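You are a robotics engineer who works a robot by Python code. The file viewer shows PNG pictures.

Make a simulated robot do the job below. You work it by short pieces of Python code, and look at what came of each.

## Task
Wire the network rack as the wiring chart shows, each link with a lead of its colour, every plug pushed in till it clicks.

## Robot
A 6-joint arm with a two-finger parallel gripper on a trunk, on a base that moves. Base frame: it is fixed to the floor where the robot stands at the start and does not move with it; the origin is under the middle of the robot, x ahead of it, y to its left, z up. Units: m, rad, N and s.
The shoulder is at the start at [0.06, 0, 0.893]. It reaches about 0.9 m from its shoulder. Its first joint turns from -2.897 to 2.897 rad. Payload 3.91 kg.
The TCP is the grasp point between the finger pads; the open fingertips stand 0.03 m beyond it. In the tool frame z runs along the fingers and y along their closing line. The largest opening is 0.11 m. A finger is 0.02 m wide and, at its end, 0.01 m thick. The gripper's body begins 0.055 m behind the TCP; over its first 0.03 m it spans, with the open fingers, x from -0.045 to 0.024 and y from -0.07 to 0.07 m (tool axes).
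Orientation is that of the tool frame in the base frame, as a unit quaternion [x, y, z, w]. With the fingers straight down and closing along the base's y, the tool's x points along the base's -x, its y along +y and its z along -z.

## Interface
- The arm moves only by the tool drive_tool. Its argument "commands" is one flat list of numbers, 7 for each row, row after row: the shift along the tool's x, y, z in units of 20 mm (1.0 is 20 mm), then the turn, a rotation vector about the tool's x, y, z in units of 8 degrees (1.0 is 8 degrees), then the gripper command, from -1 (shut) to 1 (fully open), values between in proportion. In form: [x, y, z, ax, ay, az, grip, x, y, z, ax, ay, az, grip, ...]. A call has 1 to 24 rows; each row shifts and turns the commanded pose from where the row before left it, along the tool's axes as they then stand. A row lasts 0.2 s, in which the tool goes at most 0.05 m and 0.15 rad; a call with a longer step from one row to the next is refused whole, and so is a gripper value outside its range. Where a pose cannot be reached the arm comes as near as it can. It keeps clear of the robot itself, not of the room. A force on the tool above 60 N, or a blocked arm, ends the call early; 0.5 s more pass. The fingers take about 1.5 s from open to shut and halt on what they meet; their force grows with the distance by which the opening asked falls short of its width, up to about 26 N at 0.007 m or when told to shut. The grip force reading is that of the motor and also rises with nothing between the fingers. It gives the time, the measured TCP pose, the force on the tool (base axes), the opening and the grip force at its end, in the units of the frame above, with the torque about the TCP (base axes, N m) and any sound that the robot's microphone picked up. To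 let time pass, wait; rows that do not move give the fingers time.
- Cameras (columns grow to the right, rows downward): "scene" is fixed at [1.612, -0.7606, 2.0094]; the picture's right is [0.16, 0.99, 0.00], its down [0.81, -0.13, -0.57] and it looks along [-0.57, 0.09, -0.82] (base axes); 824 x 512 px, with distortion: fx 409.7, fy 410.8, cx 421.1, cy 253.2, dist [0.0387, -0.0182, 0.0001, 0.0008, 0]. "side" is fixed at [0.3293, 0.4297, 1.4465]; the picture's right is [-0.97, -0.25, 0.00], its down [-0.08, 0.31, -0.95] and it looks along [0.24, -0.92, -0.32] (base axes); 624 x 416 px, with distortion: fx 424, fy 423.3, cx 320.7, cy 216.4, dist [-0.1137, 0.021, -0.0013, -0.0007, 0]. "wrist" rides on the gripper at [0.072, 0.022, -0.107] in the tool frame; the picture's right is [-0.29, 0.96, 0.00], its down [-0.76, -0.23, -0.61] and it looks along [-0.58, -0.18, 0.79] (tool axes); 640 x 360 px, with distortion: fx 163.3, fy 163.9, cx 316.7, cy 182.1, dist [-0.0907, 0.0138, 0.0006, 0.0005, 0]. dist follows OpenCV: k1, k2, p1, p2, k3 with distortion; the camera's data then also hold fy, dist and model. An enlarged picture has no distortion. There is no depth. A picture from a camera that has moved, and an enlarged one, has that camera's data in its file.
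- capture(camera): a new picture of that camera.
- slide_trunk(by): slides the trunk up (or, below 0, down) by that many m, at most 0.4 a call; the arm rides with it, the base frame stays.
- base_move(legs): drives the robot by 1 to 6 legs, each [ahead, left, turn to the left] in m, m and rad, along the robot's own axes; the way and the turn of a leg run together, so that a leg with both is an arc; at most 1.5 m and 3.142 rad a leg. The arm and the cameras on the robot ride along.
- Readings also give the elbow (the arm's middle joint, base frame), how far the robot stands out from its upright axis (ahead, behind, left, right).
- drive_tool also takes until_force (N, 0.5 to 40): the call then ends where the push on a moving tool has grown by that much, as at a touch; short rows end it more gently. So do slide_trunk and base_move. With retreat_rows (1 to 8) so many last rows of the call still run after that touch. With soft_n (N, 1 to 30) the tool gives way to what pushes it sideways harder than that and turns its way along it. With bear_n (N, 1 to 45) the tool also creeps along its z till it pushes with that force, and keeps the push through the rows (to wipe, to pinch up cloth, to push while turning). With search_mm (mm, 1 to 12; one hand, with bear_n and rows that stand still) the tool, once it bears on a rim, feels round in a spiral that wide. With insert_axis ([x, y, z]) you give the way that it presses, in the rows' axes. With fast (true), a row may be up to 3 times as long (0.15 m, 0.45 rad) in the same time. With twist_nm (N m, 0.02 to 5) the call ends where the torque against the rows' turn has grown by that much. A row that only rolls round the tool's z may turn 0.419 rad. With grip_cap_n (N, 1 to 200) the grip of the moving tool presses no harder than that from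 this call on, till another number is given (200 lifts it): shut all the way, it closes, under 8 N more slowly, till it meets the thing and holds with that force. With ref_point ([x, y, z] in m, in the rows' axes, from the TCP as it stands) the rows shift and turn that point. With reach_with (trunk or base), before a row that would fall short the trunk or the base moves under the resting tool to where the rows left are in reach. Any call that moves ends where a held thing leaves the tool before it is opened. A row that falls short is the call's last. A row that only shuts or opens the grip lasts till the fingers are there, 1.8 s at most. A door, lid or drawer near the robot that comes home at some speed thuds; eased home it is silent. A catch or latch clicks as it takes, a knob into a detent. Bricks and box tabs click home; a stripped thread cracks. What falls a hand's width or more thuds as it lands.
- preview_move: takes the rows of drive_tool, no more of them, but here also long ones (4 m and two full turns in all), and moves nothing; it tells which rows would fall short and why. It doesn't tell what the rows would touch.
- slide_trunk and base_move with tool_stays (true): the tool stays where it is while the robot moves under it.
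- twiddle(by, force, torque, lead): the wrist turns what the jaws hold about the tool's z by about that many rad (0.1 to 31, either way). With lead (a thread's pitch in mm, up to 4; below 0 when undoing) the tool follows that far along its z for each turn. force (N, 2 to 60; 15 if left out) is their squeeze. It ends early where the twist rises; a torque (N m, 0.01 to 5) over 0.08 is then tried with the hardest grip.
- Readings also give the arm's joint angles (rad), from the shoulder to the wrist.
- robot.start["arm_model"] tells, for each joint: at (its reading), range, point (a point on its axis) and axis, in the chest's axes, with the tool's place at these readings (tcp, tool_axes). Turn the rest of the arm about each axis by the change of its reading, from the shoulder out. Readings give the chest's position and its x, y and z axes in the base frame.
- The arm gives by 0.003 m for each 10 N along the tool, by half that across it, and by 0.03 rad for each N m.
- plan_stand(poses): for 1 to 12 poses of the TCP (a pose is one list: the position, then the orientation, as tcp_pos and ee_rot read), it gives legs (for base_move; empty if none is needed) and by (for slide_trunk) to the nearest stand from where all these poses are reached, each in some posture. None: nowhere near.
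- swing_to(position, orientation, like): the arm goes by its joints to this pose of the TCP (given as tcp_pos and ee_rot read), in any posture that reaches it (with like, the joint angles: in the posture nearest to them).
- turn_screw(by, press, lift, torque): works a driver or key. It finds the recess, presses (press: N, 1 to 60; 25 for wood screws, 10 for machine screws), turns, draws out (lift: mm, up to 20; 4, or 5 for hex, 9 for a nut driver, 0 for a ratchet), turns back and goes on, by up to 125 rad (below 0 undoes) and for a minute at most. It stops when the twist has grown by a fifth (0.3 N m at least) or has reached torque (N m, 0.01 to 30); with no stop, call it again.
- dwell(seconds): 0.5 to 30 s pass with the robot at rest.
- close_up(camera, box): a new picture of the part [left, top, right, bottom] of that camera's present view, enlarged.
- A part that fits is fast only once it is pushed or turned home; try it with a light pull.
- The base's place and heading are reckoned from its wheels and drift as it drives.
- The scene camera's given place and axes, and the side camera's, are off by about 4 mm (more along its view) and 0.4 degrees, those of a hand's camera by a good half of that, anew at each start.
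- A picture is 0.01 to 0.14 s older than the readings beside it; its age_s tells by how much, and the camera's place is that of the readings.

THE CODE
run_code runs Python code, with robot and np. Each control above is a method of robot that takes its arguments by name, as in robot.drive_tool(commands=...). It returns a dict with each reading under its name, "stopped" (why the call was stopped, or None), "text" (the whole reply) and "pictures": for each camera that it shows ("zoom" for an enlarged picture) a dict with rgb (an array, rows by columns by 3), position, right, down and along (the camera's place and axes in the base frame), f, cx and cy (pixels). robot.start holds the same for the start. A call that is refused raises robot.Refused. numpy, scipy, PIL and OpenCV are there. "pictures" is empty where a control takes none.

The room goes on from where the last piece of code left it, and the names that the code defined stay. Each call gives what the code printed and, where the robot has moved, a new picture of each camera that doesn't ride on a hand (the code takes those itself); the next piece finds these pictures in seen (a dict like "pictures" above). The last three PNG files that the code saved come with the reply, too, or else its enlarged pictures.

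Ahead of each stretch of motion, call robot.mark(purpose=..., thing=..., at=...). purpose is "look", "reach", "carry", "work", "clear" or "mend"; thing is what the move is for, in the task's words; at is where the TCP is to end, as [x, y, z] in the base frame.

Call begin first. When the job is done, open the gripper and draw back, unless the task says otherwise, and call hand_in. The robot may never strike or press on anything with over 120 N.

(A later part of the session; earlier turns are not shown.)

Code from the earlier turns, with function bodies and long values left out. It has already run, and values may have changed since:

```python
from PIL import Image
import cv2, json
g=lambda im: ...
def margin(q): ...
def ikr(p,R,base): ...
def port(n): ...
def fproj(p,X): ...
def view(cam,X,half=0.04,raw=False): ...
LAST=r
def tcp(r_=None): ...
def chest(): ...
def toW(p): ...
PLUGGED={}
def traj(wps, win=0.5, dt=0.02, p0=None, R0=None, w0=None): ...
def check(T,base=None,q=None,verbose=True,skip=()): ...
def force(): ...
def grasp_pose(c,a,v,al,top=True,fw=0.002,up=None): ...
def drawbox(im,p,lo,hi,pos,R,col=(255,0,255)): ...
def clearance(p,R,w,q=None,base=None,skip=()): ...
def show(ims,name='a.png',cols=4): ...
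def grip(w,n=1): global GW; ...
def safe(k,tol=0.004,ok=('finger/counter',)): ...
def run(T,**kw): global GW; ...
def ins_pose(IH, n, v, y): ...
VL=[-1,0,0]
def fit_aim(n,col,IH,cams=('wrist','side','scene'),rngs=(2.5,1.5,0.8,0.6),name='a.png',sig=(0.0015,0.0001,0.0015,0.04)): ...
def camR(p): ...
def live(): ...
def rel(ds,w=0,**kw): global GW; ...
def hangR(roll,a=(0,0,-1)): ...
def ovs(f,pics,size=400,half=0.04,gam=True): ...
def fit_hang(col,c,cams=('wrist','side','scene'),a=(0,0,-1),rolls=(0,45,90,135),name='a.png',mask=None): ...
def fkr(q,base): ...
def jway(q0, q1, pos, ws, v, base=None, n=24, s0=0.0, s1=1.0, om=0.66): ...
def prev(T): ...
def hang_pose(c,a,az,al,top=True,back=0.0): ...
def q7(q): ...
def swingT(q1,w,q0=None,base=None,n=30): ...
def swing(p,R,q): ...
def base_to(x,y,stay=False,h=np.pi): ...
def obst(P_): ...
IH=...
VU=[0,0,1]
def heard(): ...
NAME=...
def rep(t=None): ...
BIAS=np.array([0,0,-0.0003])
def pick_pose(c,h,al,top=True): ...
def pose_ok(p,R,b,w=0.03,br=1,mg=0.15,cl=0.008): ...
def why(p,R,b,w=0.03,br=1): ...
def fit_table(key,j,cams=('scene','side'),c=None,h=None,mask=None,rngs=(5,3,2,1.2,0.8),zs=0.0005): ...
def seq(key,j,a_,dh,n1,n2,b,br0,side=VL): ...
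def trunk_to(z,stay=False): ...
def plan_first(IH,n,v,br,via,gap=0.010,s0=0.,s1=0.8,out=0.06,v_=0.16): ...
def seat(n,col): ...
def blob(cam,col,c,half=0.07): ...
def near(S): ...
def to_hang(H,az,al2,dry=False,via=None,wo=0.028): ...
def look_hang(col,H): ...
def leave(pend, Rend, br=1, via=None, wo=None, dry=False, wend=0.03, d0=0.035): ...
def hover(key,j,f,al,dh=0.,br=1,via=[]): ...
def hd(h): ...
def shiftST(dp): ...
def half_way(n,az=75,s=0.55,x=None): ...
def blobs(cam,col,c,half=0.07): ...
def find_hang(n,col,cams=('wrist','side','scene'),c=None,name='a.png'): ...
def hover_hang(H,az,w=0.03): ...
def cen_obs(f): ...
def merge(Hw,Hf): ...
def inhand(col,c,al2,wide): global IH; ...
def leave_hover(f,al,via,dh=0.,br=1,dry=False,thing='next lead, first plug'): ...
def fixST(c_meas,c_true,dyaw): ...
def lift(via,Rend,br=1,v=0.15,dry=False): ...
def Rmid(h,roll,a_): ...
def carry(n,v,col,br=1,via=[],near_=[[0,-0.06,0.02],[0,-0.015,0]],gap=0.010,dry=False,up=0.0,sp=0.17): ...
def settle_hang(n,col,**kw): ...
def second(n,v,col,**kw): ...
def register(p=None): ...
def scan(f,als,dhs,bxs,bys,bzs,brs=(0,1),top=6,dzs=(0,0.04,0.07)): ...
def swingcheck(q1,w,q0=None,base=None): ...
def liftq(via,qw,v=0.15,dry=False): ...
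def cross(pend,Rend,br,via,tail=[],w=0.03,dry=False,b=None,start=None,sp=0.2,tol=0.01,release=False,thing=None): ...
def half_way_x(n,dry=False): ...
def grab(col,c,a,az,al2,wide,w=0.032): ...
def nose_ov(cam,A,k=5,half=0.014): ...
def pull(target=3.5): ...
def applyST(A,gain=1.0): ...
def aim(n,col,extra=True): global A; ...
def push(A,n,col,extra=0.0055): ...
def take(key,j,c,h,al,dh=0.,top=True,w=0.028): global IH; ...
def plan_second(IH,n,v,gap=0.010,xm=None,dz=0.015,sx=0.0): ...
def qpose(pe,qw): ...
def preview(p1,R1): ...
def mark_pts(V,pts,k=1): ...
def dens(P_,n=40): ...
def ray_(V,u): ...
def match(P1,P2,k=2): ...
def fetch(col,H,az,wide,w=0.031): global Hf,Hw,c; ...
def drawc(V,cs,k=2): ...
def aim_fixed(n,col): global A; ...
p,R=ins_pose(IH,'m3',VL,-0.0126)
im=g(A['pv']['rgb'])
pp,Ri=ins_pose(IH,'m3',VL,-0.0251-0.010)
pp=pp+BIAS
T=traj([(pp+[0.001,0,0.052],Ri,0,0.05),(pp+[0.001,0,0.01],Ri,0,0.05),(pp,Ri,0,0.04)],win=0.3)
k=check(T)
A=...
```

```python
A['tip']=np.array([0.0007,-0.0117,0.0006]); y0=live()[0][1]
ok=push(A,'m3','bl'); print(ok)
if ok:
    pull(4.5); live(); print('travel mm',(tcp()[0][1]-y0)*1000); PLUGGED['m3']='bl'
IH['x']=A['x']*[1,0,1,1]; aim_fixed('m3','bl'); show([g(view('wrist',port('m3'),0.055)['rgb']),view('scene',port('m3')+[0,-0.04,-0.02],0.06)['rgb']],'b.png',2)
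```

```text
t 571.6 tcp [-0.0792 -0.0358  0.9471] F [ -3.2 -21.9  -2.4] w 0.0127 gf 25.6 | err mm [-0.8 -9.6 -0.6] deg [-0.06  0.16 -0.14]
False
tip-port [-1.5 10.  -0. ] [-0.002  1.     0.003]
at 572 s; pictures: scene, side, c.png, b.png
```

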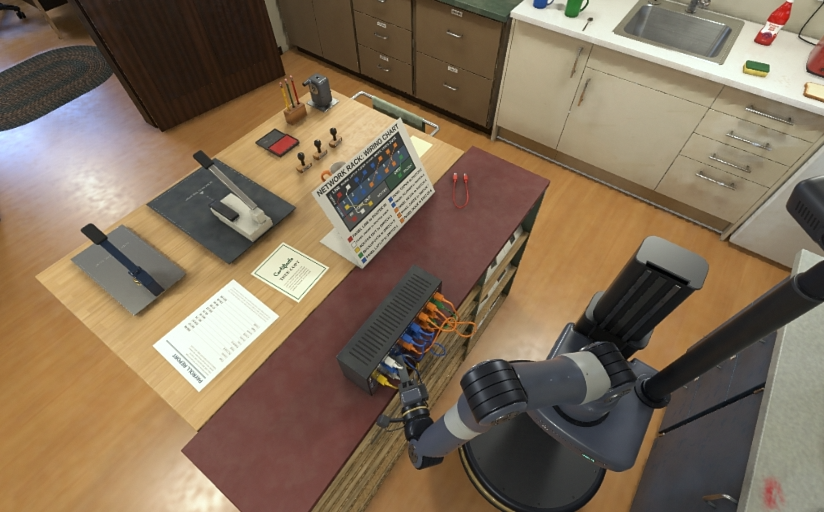

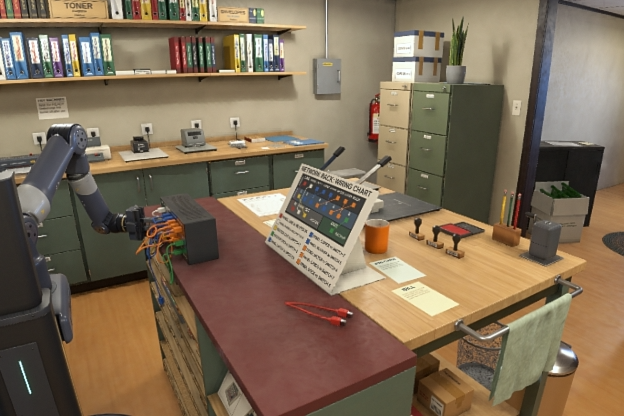

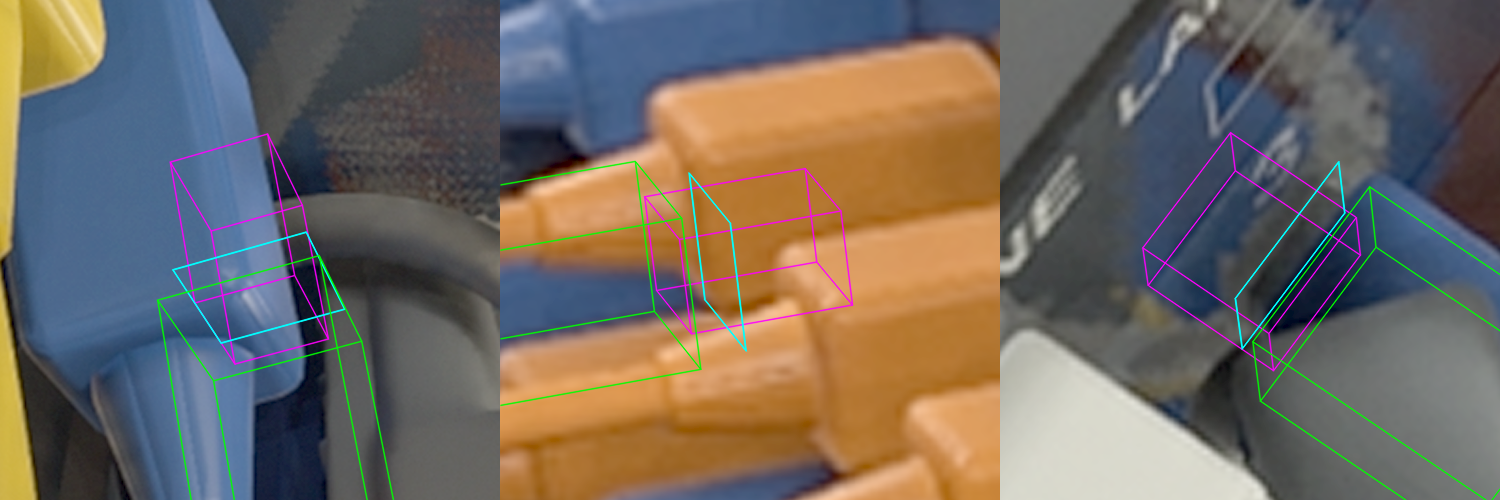

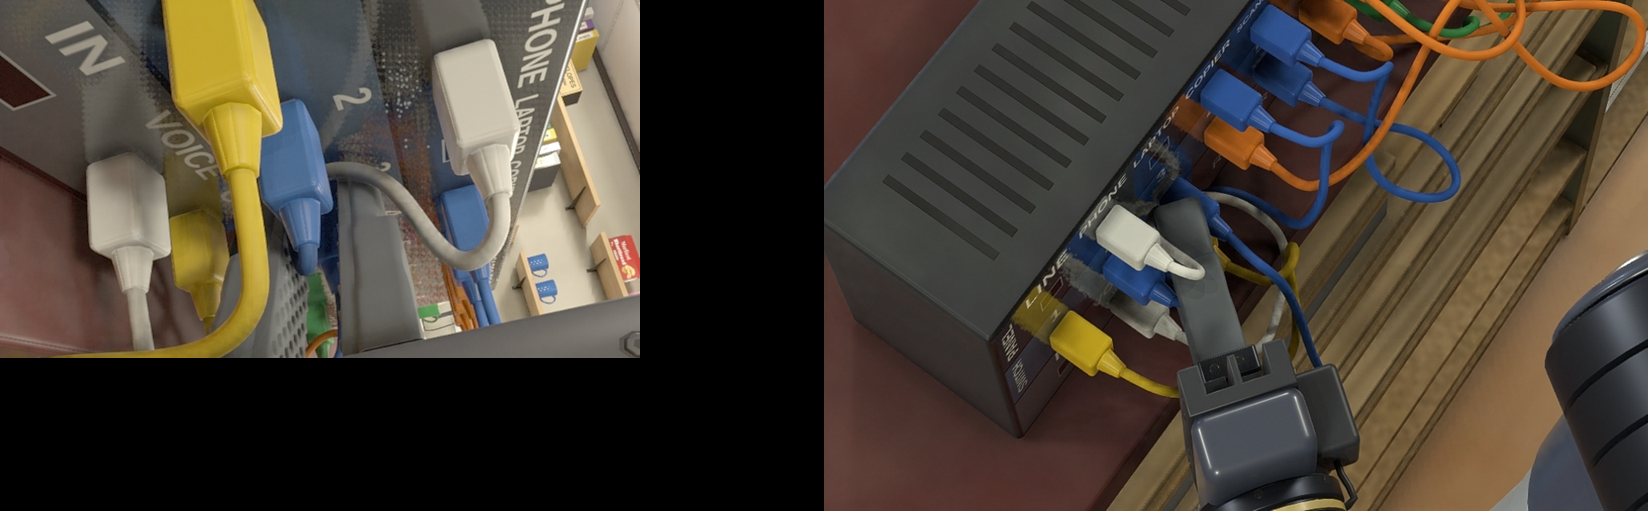

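```python
robot.mark(purpose='mend',thing='blue plug in SWITCH 3',at=toW(tcp()[0]))
rel([[0.0004,-0.004,0.0002]]*2+[[0,0,0]]*2); live()
def crop(cm,c_,half=0.025,n=700,gam=0.6):
    v=view(cm,c_,0.02); c_=np.array(c_); uv=fproj(v,c_[None])[0]; s=n/(2*half*v['f']/((c_-v['position'])@v['along']))
    im=cv2.warpAffine(v['rgb'],np.array([[s,0,n/2-s*uv[0]],[0,s,n/2-s*uv[1]]]),(n,n),flags=cv2.INTER_CUBIC); return (255*(im/255.)**gam).astype('u1')
show([crop(cm,port('m3')+[-0.008,-0.012,0],0.03) for cm in ('wrist','scene')],'a.png'); aim_fixed('m3','bl')
```

```text
t 572.5 tcp [-0.0799 -0.0355  0.947 ] F [-3.6 -4.3 -4.6] w 0.0127 gf 26.4 meanF [-3.5 -4.9 -4.4]
tip-port [-0.9 11.7  1.1] [-0.014  1.    -0.003]
at 573 s; pictures: scene, side, a.png, c.png
```

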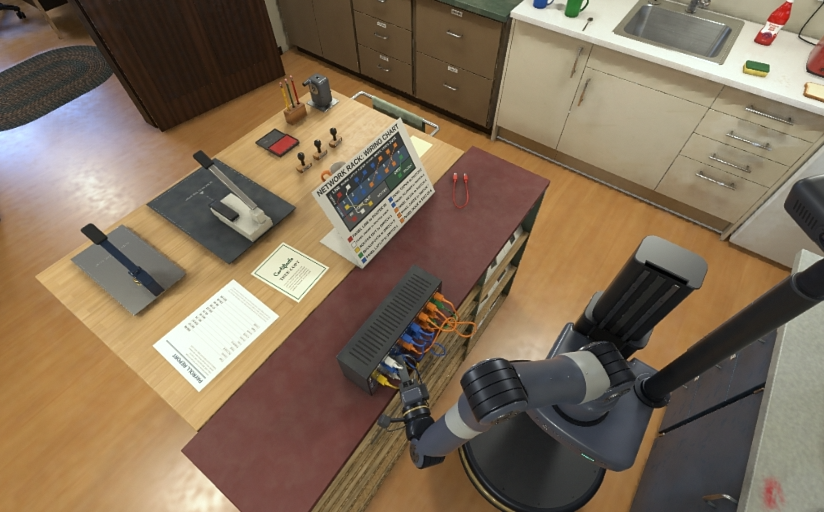

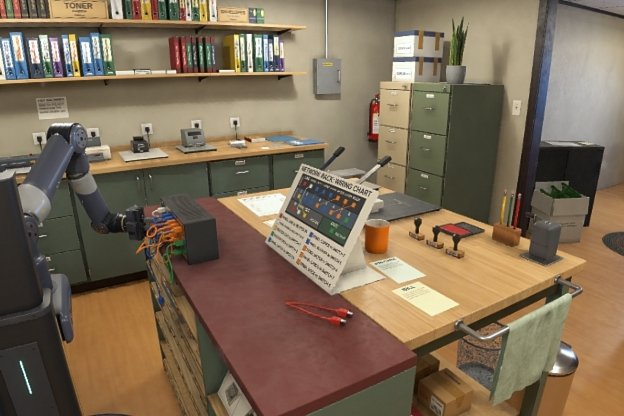

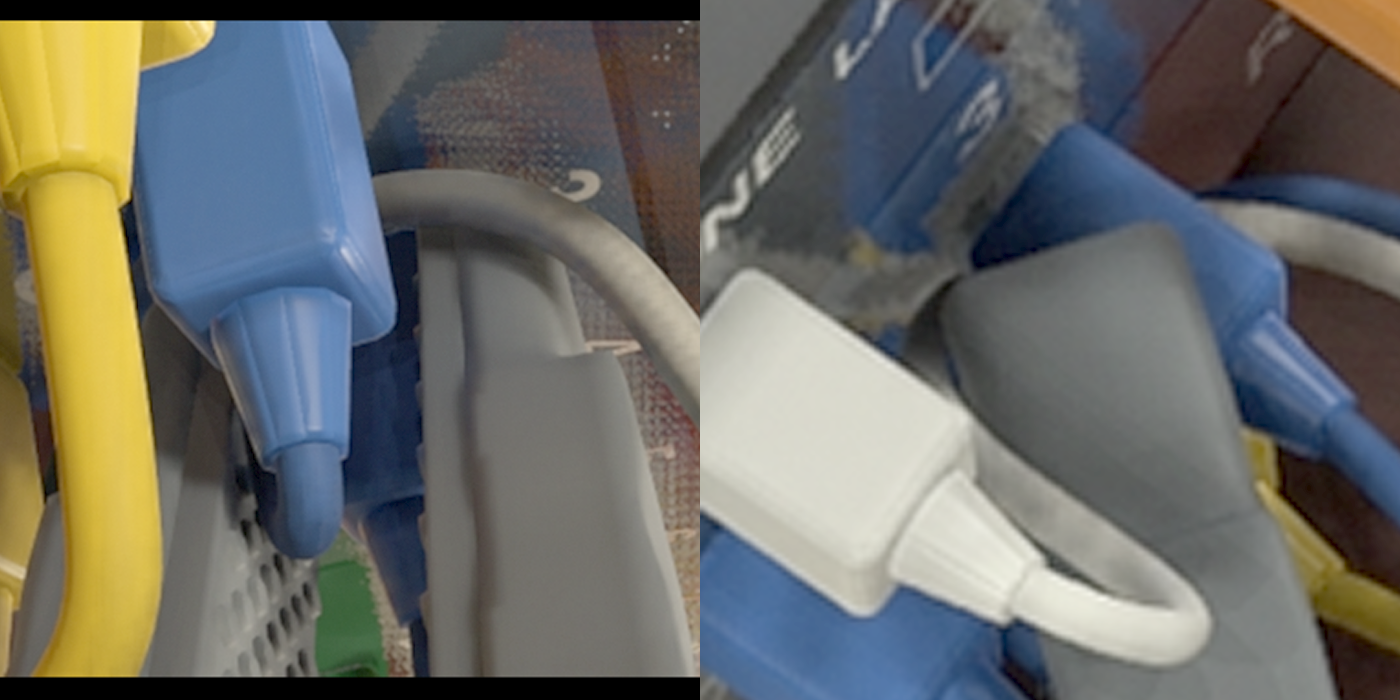

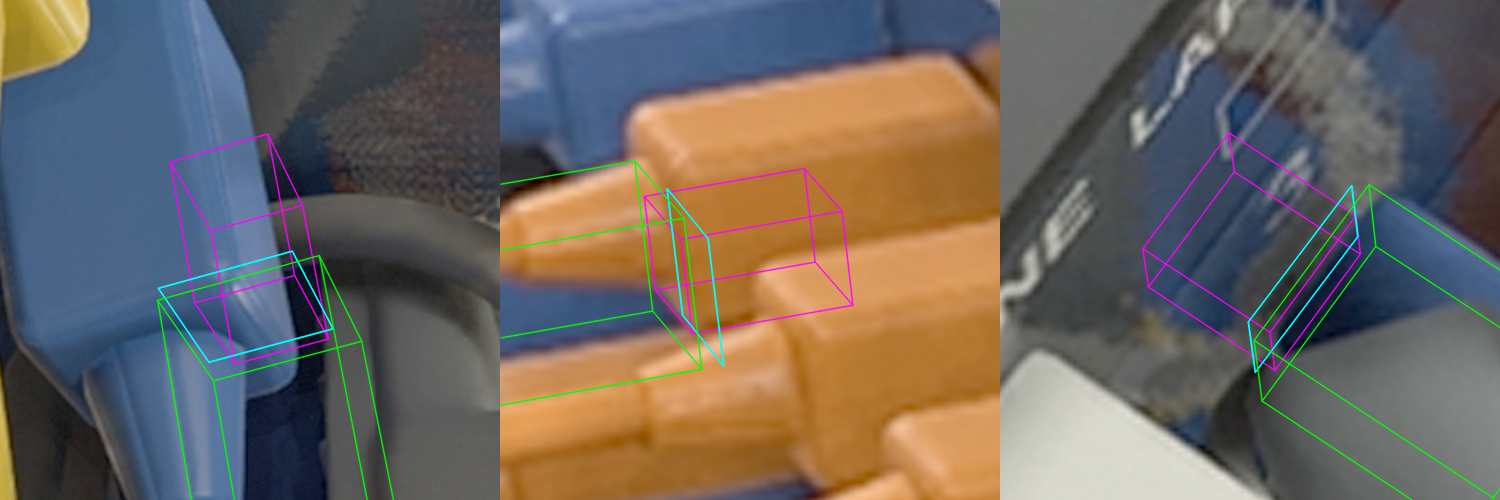

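```python
rel([[-0.0004,-0.0018,-0.0007]]); grip(0.018)
rel([[0.0013,-0.0028,0],[0.0012,-0.0027,0]],w=0.018); grip(0); live()
show([crop(cm,port('m3')+[-0.008,-0.012,0],0.03) for cm in ('wrist','scene')],'a.png')
```

```text
t 573.1 tcp [-0.0799 -0.0358  0.9467] F [-1.8  0.4 -1.6] w 0.0127 gf 26.2
t 573.7 tcp [-0.0775 -0.0369  0.9476] F [-0.3 -0.6  0.8] w 0.0177 gf 0.1 meanF [-1.  -0.3 -1.1]
t 574.4 tcp [-0.0751 -0.042   0.9466] F [-0.2  0.5 -0. ] w 0.0177 gf 0.0
t 575.0 tcp [-0.0758 -0.043   0.9476] F [-0.  -0.1  0.8] w 0.0128 gf 26.2 meanF [-0.2 -0.3  0.2]
at 575 s; pictures: scene, side, a.png
```

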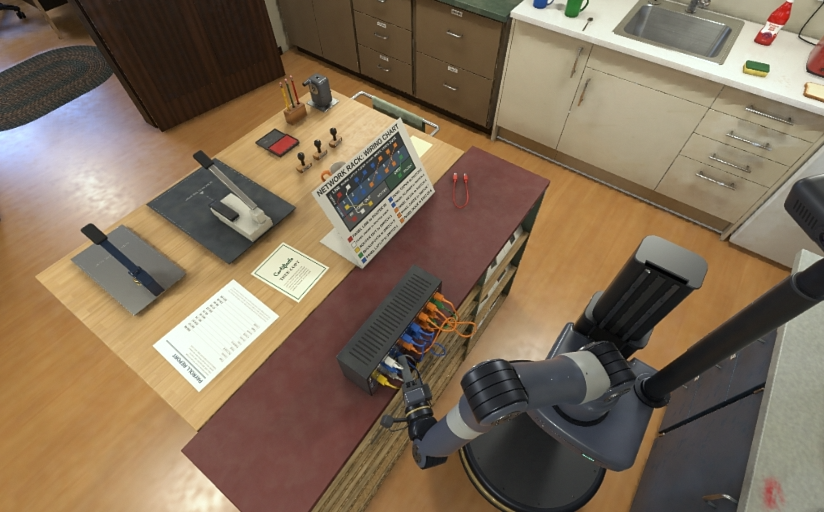

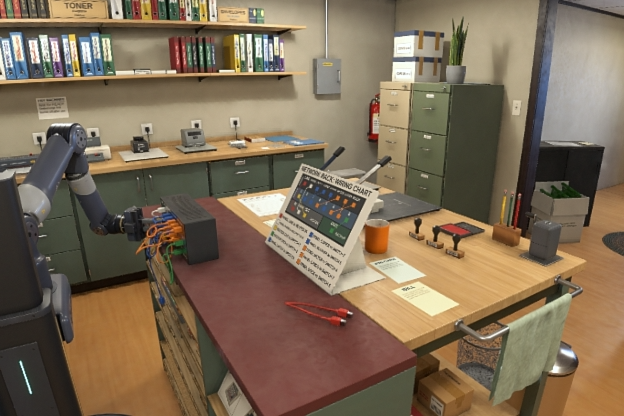

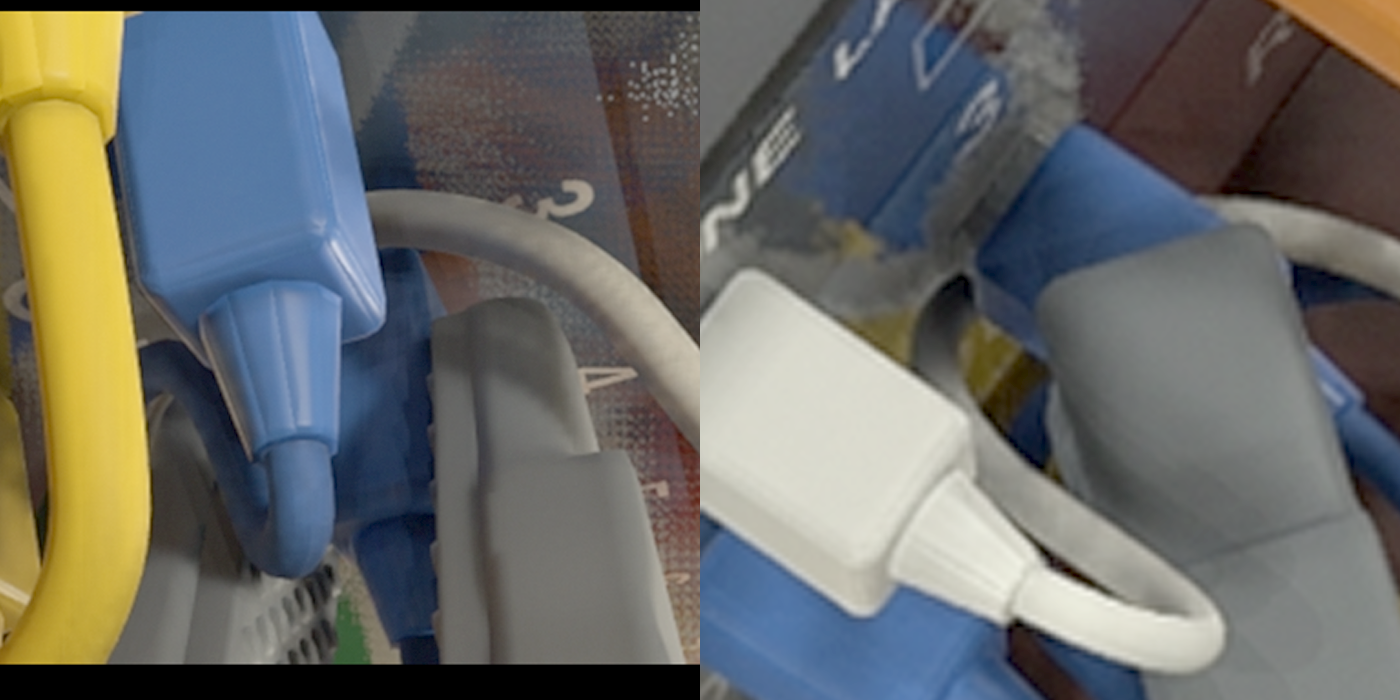

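```python
y0=tcp()[0][1]
robot.mark(purpose='work',thing='push the plug into '+NAME['m3'],at=toW(tcp()[0]+[0,0.002,0]))
rel([[0,0.0019,0]]*5,until_force=24); print(heard())
ok=any('snap' in l or 'click' in l for l in heard())
if ok:
    pull(4.5); live(); print('travel mm',(tcp()[0][1]-y0)*1000); PLUGGED['m3']='bl'
show([crop(cm,port('m3')+[-0.008,-0.012,0],0.03) for cm in ('wrist','scene')],'a.png')
```

```text
t 576.5 tcp [-0.0751 -0.0398  0.9462] F [  0.7 -13.7   4.2] w 0.0127 gf 25.9
   > heard: snap
['heard: snap']
t 577.4 tcp [-0.0746 -0.04    0.9464] F [-1.9 -1.3  3.1] w 0.0127 gf 25.6 meanF [-0.8 -1.1  2.5]
travel mm 1.8700735214163684
at 577 s; pictures: scene, side, a.png
```

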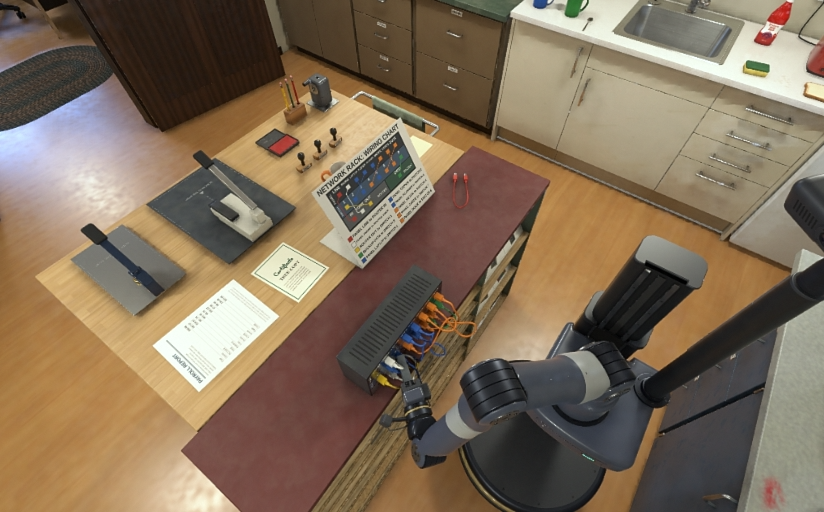

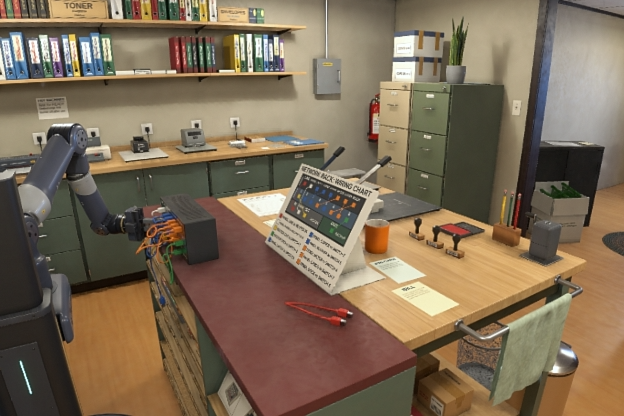

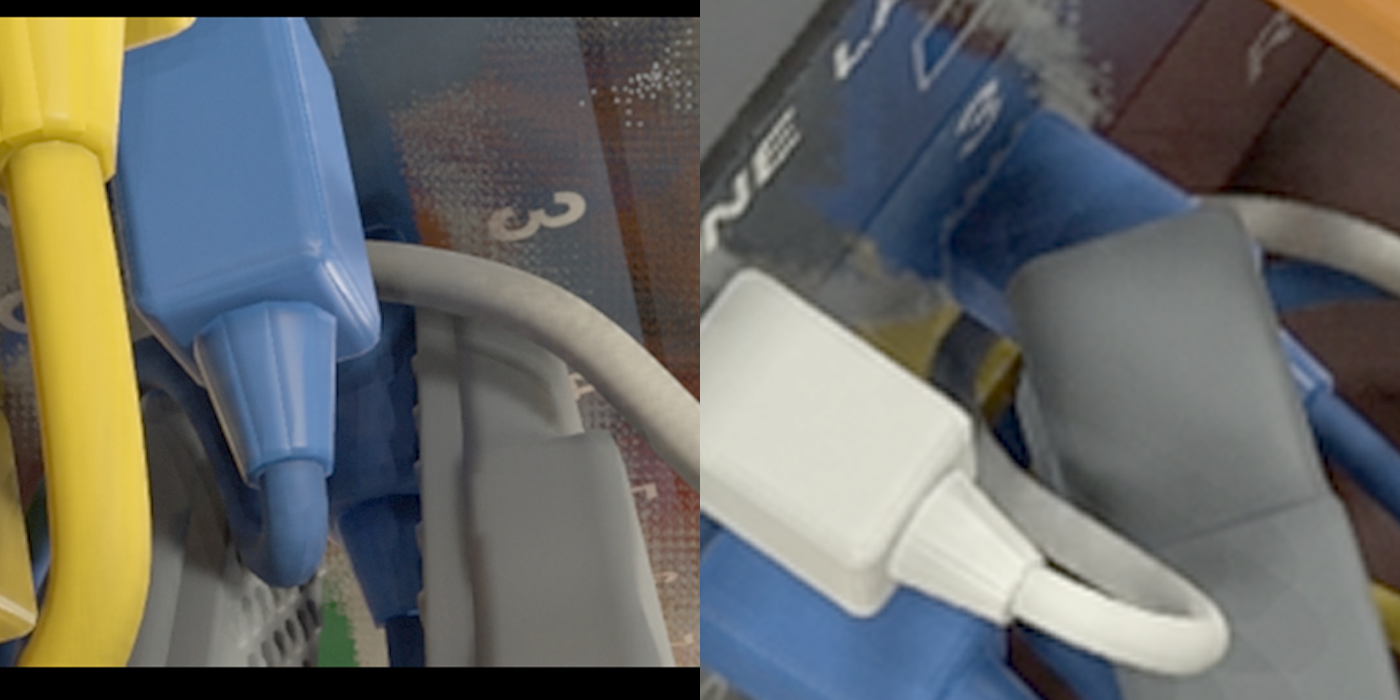

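```python
rel([[0,-0.0013,-0.0003]]*2+[[0,0,0]]*2); print('travel mm',(live()[0][1]-y0)*1000)
al2=np.radians(42)
if force()[1]>2:
    if half_way('m3',az=75): H=settle_hang('m3','bl')
```

```text
t 578.3 tcp [-0.0753 -0.0394  0.9461] F [-1.1  6.4  2.8] w 0.0127 gf 26.0 meanF [-1.4  6.5  2.4]
travel mm 3.0269363952165547
rows 17 limit margin 0.38 max dq 0.06 min|j5| 1.15 q end [ 0.3   1.24  2.    1.37 -1.15  0.53] 
  clear [((0.0051, 0), 'finger/plug m3'), ((0.0075, 0), 'finger/rack'), ((0.0093, 1), 'finger/plug m2'), ((0.0112, 0), 'finger/plug t2'), ((0.0127, 0), 'finger/plug b2')]
t 579.9 tcp [-0.0753 -0.0395  0.9465] F [ 0.1 -0.9  0.3] w 0.0267 gf 0.0 meanF [ 0.1  0.3 -0.5]
t 583.8 tcp [-0.0808 -0.186   0.7973] F [-0.4 -0.7 -0.1] w 0.0389 gf 0.0 | err mm [-0. -6.  0.] deg [ 0.06  0.38 -0.26]
['scene', 'side', 'wrist'] [-0.0431 -0.0602  0.667 ]
hang [-0.0412 -0.0577  0.6681] a [ 0.13  0.07 -0.99] wide az 129 rms 0.201 [58, 107, 113]
hang [-0.0416 -0.0586  0.6687] a [ 0.16  0.05 -0.99] wide az 29 rms 0.345 [54, 106, 113]
centre [-0.043  -0.0603  0.669 ]
at 584 s; pictures: scene, side, a.png
```

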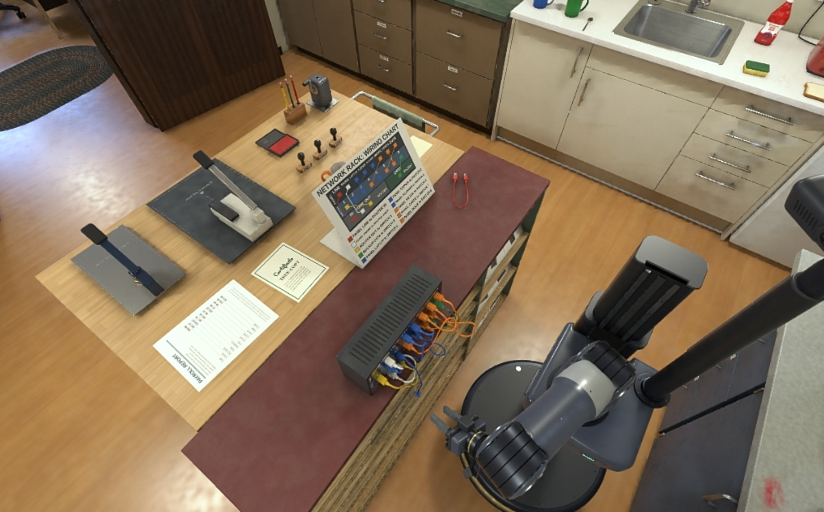

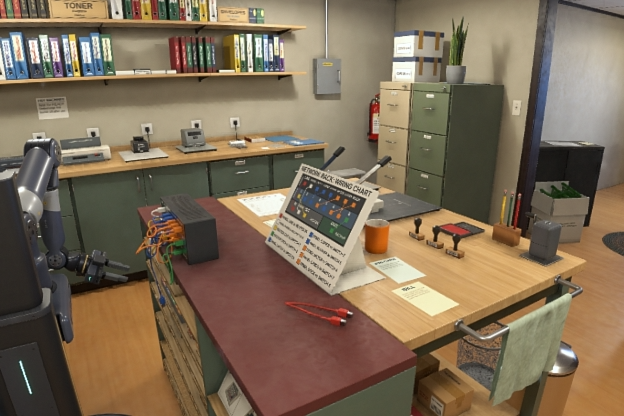

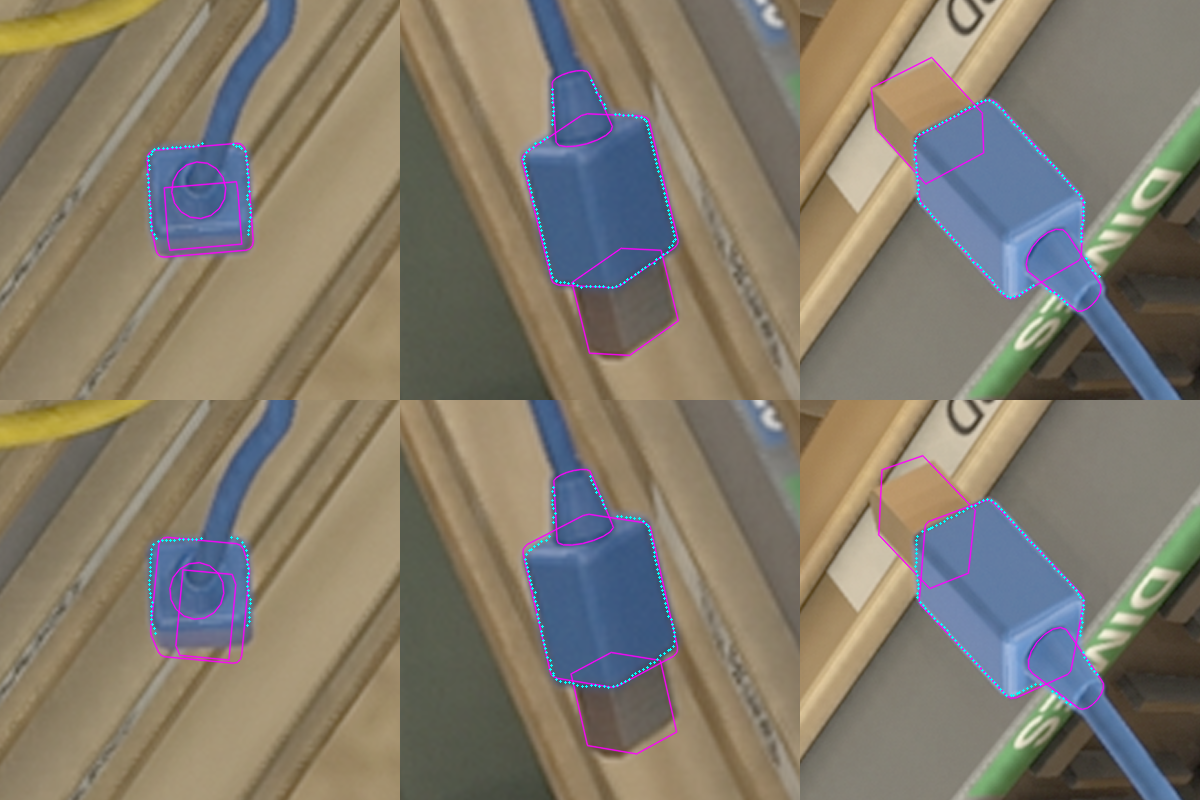

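```python
print(H['az'],H['c'],H['R'][:,0]); b=chest()
for az_ in (39,43,47):
  for a_ in (40,45,50):
    p,R=hang_pose(H['c'],H['R'][:,0],np.radians(az_),np.radians(a_)); S=ikr(p,R,b); d=clearance(p,R,0.027,S[1],b)
    print(az_,a_,np.round(S[1],2),round(margin(S[1]),2),sorted([(round(v,4),k_) for k_,v in d.items()])[:3])
for a_ in (40,45,50): print(why(*grasp_pose(port('t3')+[0,-0.0126,0],[0,1,0],VU,np.radians(a_),up=0),b,w=0.015))
show([view('scene',[-0.06,-0.07,0.90],0.10)['rgb'],view('side',[-0.06,-0.07,0.84],0.18)['rgb']],'b.png',2)
```

```text
128.82727562737554 [-0.043  -0.0603  0.669 ] [ 0.1344  0.0704 -0.9884]
39 40 [ 0.69  1.43  1.38  2.05 -0.96 -0.44] 0.63 [(0.0036, 'finger/counter'), (0.0118, 'body/counter'), (0.073, 'forearm/counter')]
39 45 [ 0.66  1.47  1.34  2.03 -1.05 -0.41] 0.59 [(0.004, 'finger/counter'), (0.0159, 'body/counter'), (0.0845, 'forearm/counter')]
39 50 [ 0.64  1.52  1.29  2.01 -1.14 -0.38] 0.54 [(0.0044, 'finger/counter'), (0.0197, 'body/counter'), (0.089, 'cam/counter')]
43 40 [ 0.69  1.42  1.42  1.98 -0.93 -0.43] 0.64 [(0.0043, 'finger/counter'), (0.0163, 'body/counter'), (0.0807, 'forearm/counter')]
43 45 [ 0.66  1.47  1.38  1.96 -1.02 -0.39] 0.59 [(0.0047, 'finger/counter'), (0.0207, 'body/counter'), (0.0926, 'forearm/counter')]
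43 50 [ 0.63  1.51  1.34  1.95 -1.11 -0.37] 0.55 [(0.0052, 'finger/counter'), (0.0249, 'body/counter'), (0.0988, 'cam/counter')]
47 40 [ 0.69  1.42  1.46  1.91 -0.9  -0.41] 0.64 [(0.005, 'finger/counter'), (0.0208, 'body/counter'), (0.0879, 'forearm/counter')]
47 45 [ 0.65  1.46  1.42  1.89 -0.99 -0.38] 0.6 [(0.0055, 'finger/counter'), (0.0256, 'body/counter'), (0.1002, 'forearm/counter')]
47 50 [ 0.63  1.5   1.38  1.88 -1.08 -0.35] 0.56 [(0.006, 'finger/counter'), (0.0301, 'body/counter'), (0.1081, 'cam/counter')]
[ 0.88  0.44  1.97  1.57 -0.51  2.07] m0.69 finger/rack 0.004
[ 0.91  0.42  1.92  1.84 -0.47  1.78] m0.73 finger/rack 0.004
[ 0.93  0.42  1.87  2.13 -0.47  1.48] m0.73 finger/rack 0.003
at 584 s; pictures: b.png
```

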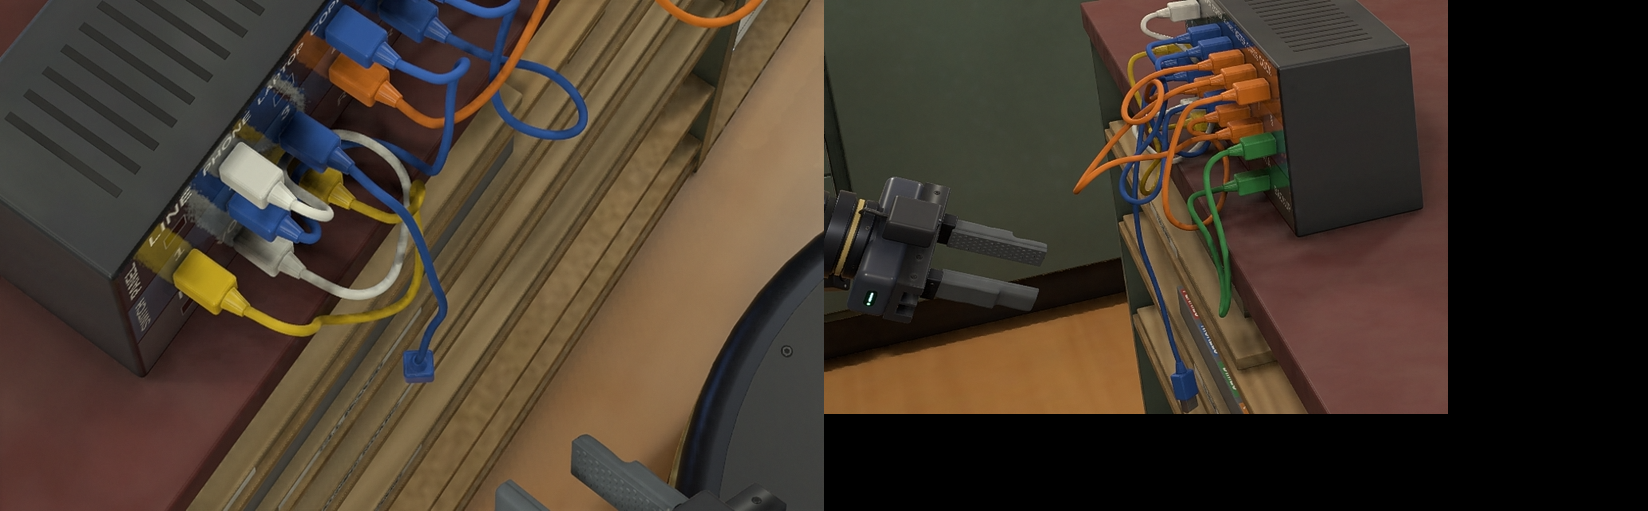

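```python
al2=np.radians(44)
ok=fetch('bl',H,np.radians(44),True,w=0.026); print(ok)
print('angle from hanging fit',np.degrees(np.arccos(H['R'][:,0]@tcp()[1][:,2])))
if ok: check(plan_second(IH,'t3',VU,xm=-0.085,dz=0.02)[0])
```

```text
rows 8 limit margin 0.66 max dq 0.16 min|j5| 1.03 q end [ 0.58  1.39  1.43  2.04 -1.03 -0.43] 
  clear [((0.0291, 8), 'finger/counter'), ((0.0449, 8), 'body/counter'), ((0.1115, 8), 'forearm/counter'), ((0.124, 8), 'cam/counter'), ((0.1275, 8), 'body/rack')]
t 586.3 tcp [-0.087  -0.101   0.7106] F [-0.2 -0.7  0.4] w 0.0263 gf 0.0 | err mm [-0.2 -1.  -2.1] deg [ 0.2  -0.29 -0.09]
hang [-0.0451 -0.0575  0.6562] a [ 0.09  0.07 -0.99] wide az 128 rms 0.236 [107, 58]
hang [-0.0415 -0.0598  0.6696] a [ 0.07  0.02 -1.  ] wide az 128 rms 0.104 [100]
fixed [-0.044  -0.0602  0.668 ] [array([ 0.4, -0.2]), array([0.4, 0.3])] merged [-0.0429 -0.0608  0.67  ] shift [ 1.1 -0.6  2. ]
roll off by -6
rows 6 limit margin 0.61 max dq 0.03 min|j5| 1.00 q end [ 0.67  1.45  1.38  2.   -1.   -0.39] 
  clear [((0.005, 6), 'finger/counter'), ((0.0174, 6), 'body/counter'), ((0.085, 6), 'forearm/counter'), ((0.0924, 6), 'cam/counter'), ((0.1212, 3), 'body/rack')]
t 588.6 tcp [-0.0628 -0.0776  0.6875] F [-0.4 -0.1 -0.1] w 0.0263 gf 0.0 | err mm [-2.  -2.   0.9] deg [-0.31  0.2  -0.01]
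t 589.4 tcp [-0.0612 -0.0767  0.6873] F [-0.2  1.   0.4] w 0.0149 gf 26.2 meanF [0.1 0.1 0.2]
prior [-3.1  0.  28.1]
in hand mm [-2.36  0.08 29.98] deg 35.8 cam offsets [-0.   0.  -0.  -0.2 -0.9  0.3  0.2  0.6  0. ] [5, 70, 54]
True
angle from hanging fit 42.779652541151066
rows 29 limit margin 0.46 max dq 0.17 min|j5| 0.61 q end [ 0.81  0.42  2.05  1.4  -0.61  2.29] 
  clear [((0.0146, 0), 'finger/counter'), ((0.017, 0), 'body/counter'), ((0.0205, 29), 'finger/plug t2'), ((0.0207, 29), 'finger/plug t4'), ((0.0279, 29), 'finger/rack')]
at 589 s; pictures: scene, side, b.png, a.png
```

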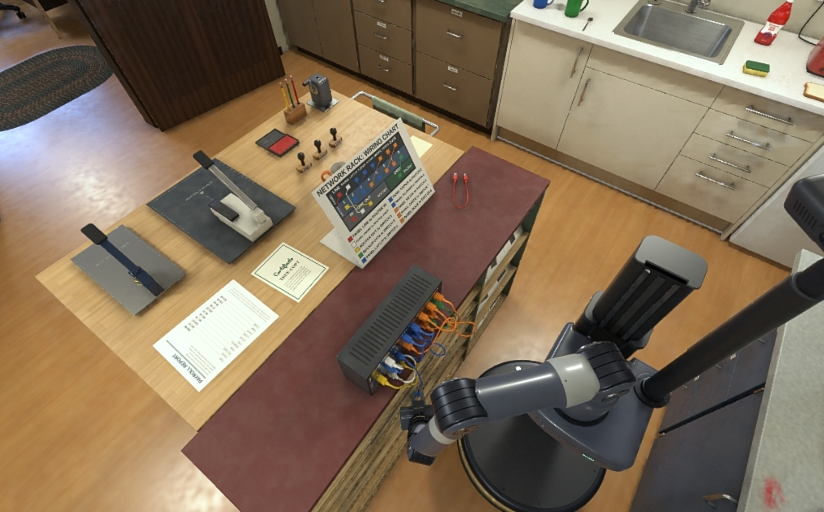

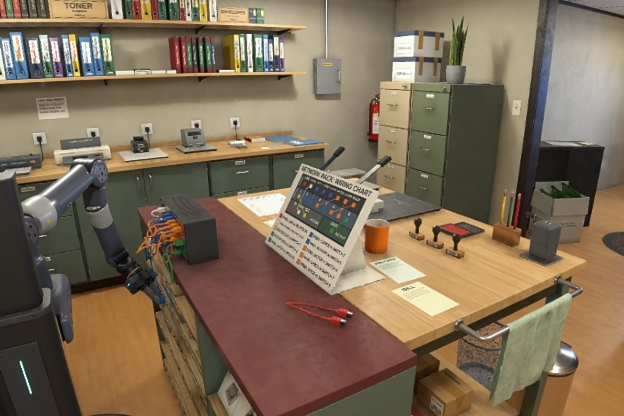

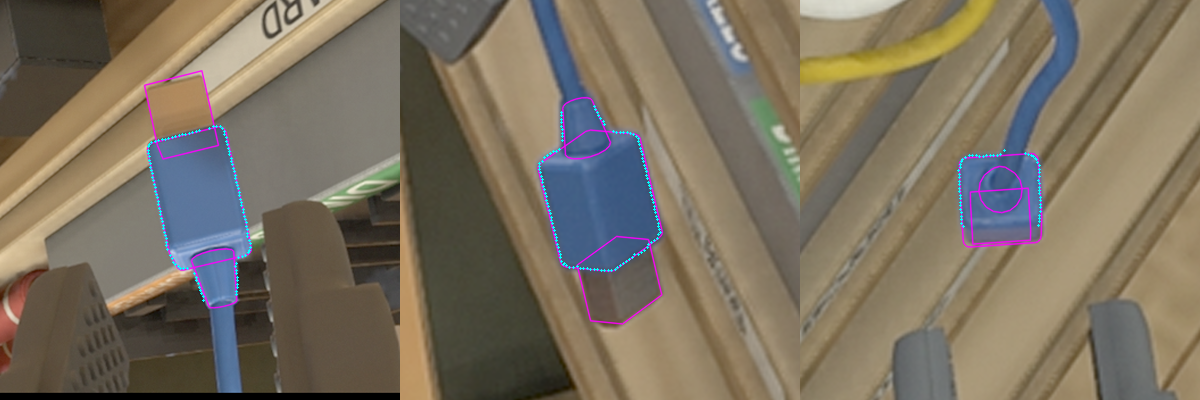

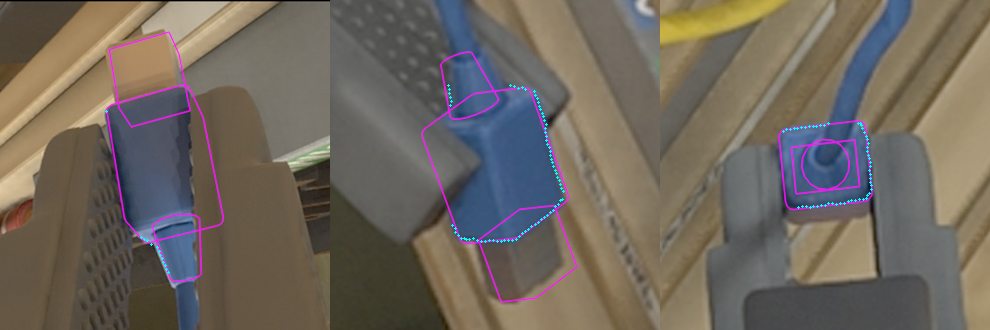

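```python
IH['x']=np.array([-0.0018,0,0.0292,np.radians(42)])
def aim(n,col,rngs=(3,1.5,0.8)):
    global A
    live(); A=fit_aim(n,col,IH,rngs=rngs,sig=(0.001,0.0001,0.001,0.04))
    show([nose_ov(cm,A)['rgb'] for cm in('wrist','side','scene')],'c.png'); show([g(A['pv']['rgb']),view('scene',port(n)+[0,-0.04,-0.02],0.08)['rgb']],'b.png',2)
second('t3',VU,'bl',xm=-0.085,dz=0.022,gap=0.011)
```

```text
rows 28 limit margin 0.50 max dq 0.16 min|j5| 0.52 q end [ 0.84  0.39  2.01  1.67 -0.52  2.01] 
  clear [((0.0146, 0), 'finger/counter'), ((0.017, 0), 'body/counter'), ((0.0203, 28), 'finger/plug t2'), ((0.0203, 28), 'finger/plug t4'), ((0.0276, 28), 'finger/rack')]
t 595.7 tcp [-0.0552 -0.0581  1.014 ] F [ 0.3 -0.2 -0.8] w 0.0149 gf 25.9 | err mm [ 1.7 -1.5  1.9] deg [ 0.11 -0.16 -0.34]
aim: tip-port mm [  2.1 -12.2   2.6] nose dir [0.027 0.999 0.021] wide dir [ 1.    -0.028  0.006] | in hand [-1.5  0.  28.5] 43.2 | tool corr [-1.5 -0.2  0.2] [-0.11 -0.1  -1.35] ['t1', 't3'] [22, 45, 58]
at 596 s; pictures: scene, side, a.png, c.png, b.png
```

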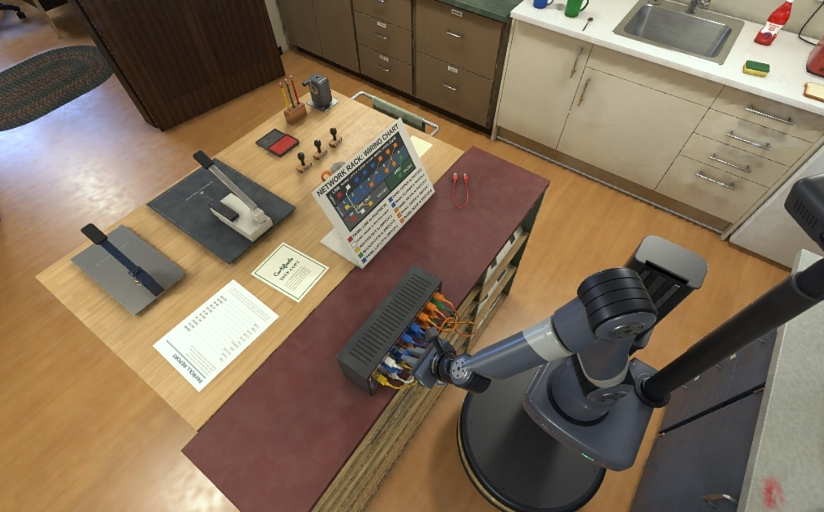

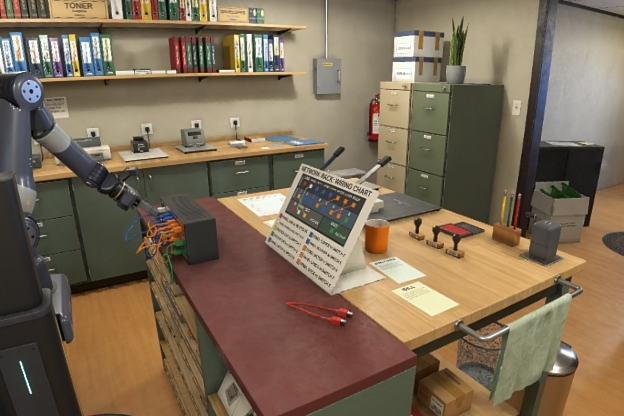

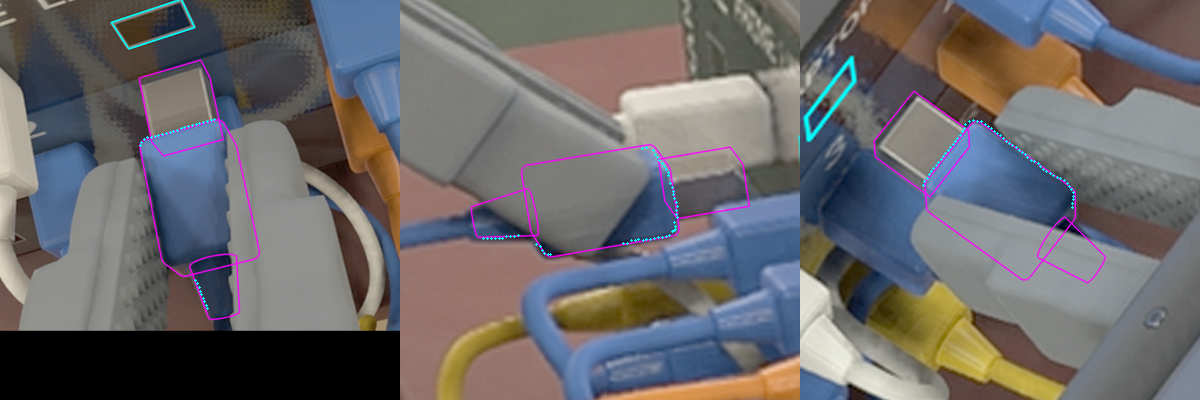

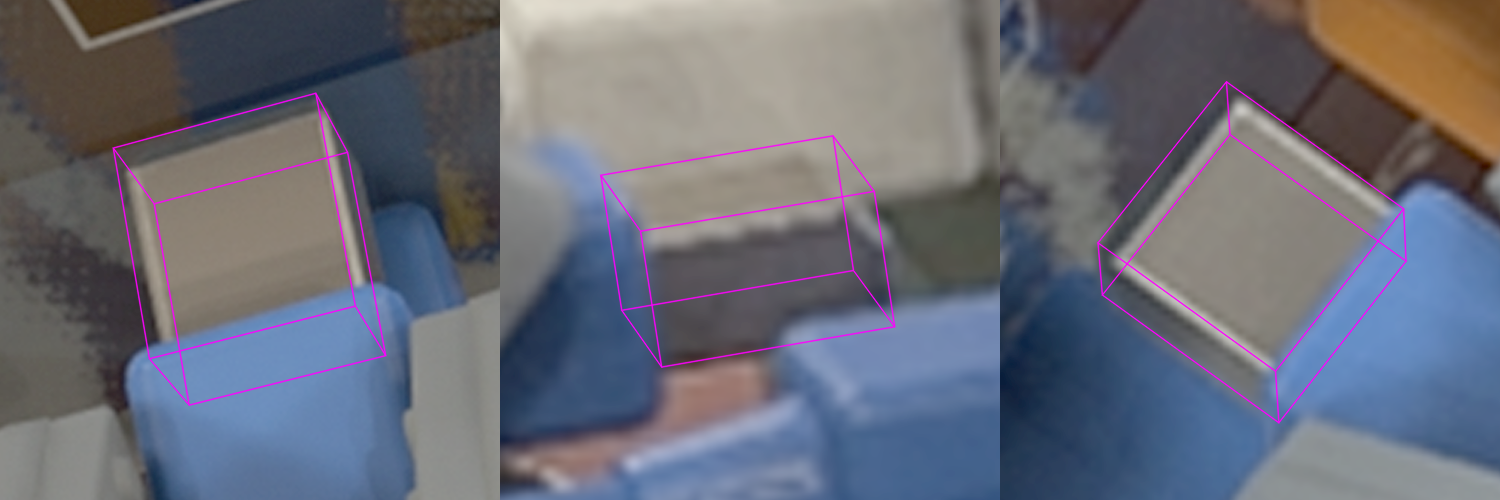

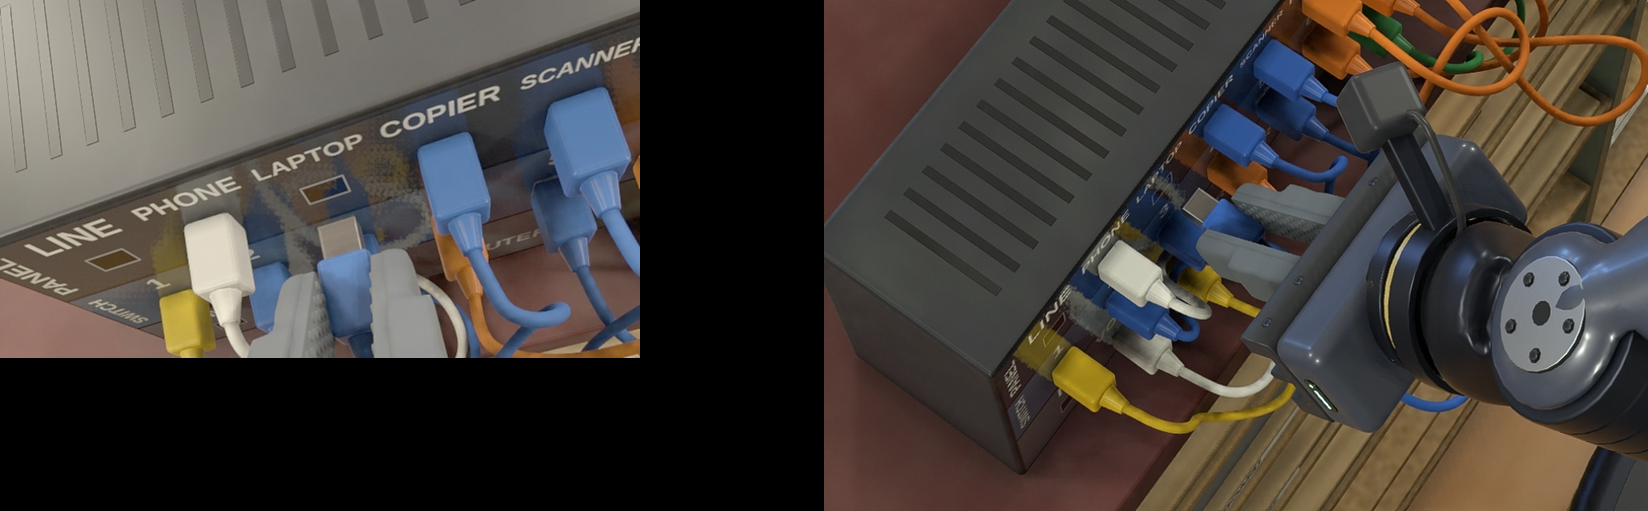

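```python
applyST(A); aim('t3','bl')
if np.linalg.norm(A['dp'])<0.0015 and np.hypot(A['tip'][0],A['tip'][2])<0.005: seat('t3','bl')
```

```text
aim: tip-port mm [  2.1 -12.2   2.7] nose dir [0.029 0.999 0.024] wide dir [ 1.    -0.029  0.008] | in hand [-1.5  0.  28.7] 43.3 | tool corr [-0.1 -0.1  0.2] [-0.11 -0.18 -0.1 ] ['t1', 't3'] [22, 46, 59]
t 599.0 tcp [-0.057  -0.0325  1.0143] F [  1.  -13.8   3.8] w 0.0149 gf 26.1 | err mm [-0.1 -6.7  2.5] deg [-0.19  0.13  0.13]
   > heard: snap
t 599.9 tcp [-0.0572 -0.0328  1.014 ] F [1.9 7.2 0.1] w 0.0149 gf 26.0 meanF [ 0.9  7.5 -0.4]
aim: tip-port mm [ 0.1 13.4  0.6] nose dir [-0.001  0.999  0.033] wide dir [1.    0.    0.005] | in hand [-1.3  0.  28.9] 44.8 | tool corr [0.7 0.2 0.7] [ 0.03 -0.08 -0.1 ] ['t1'] [5, 7, 34]
SEATED t3 PANEL LAPTOP
at 600 s; pictures: scene, side, c.png, b.png, a.png
```

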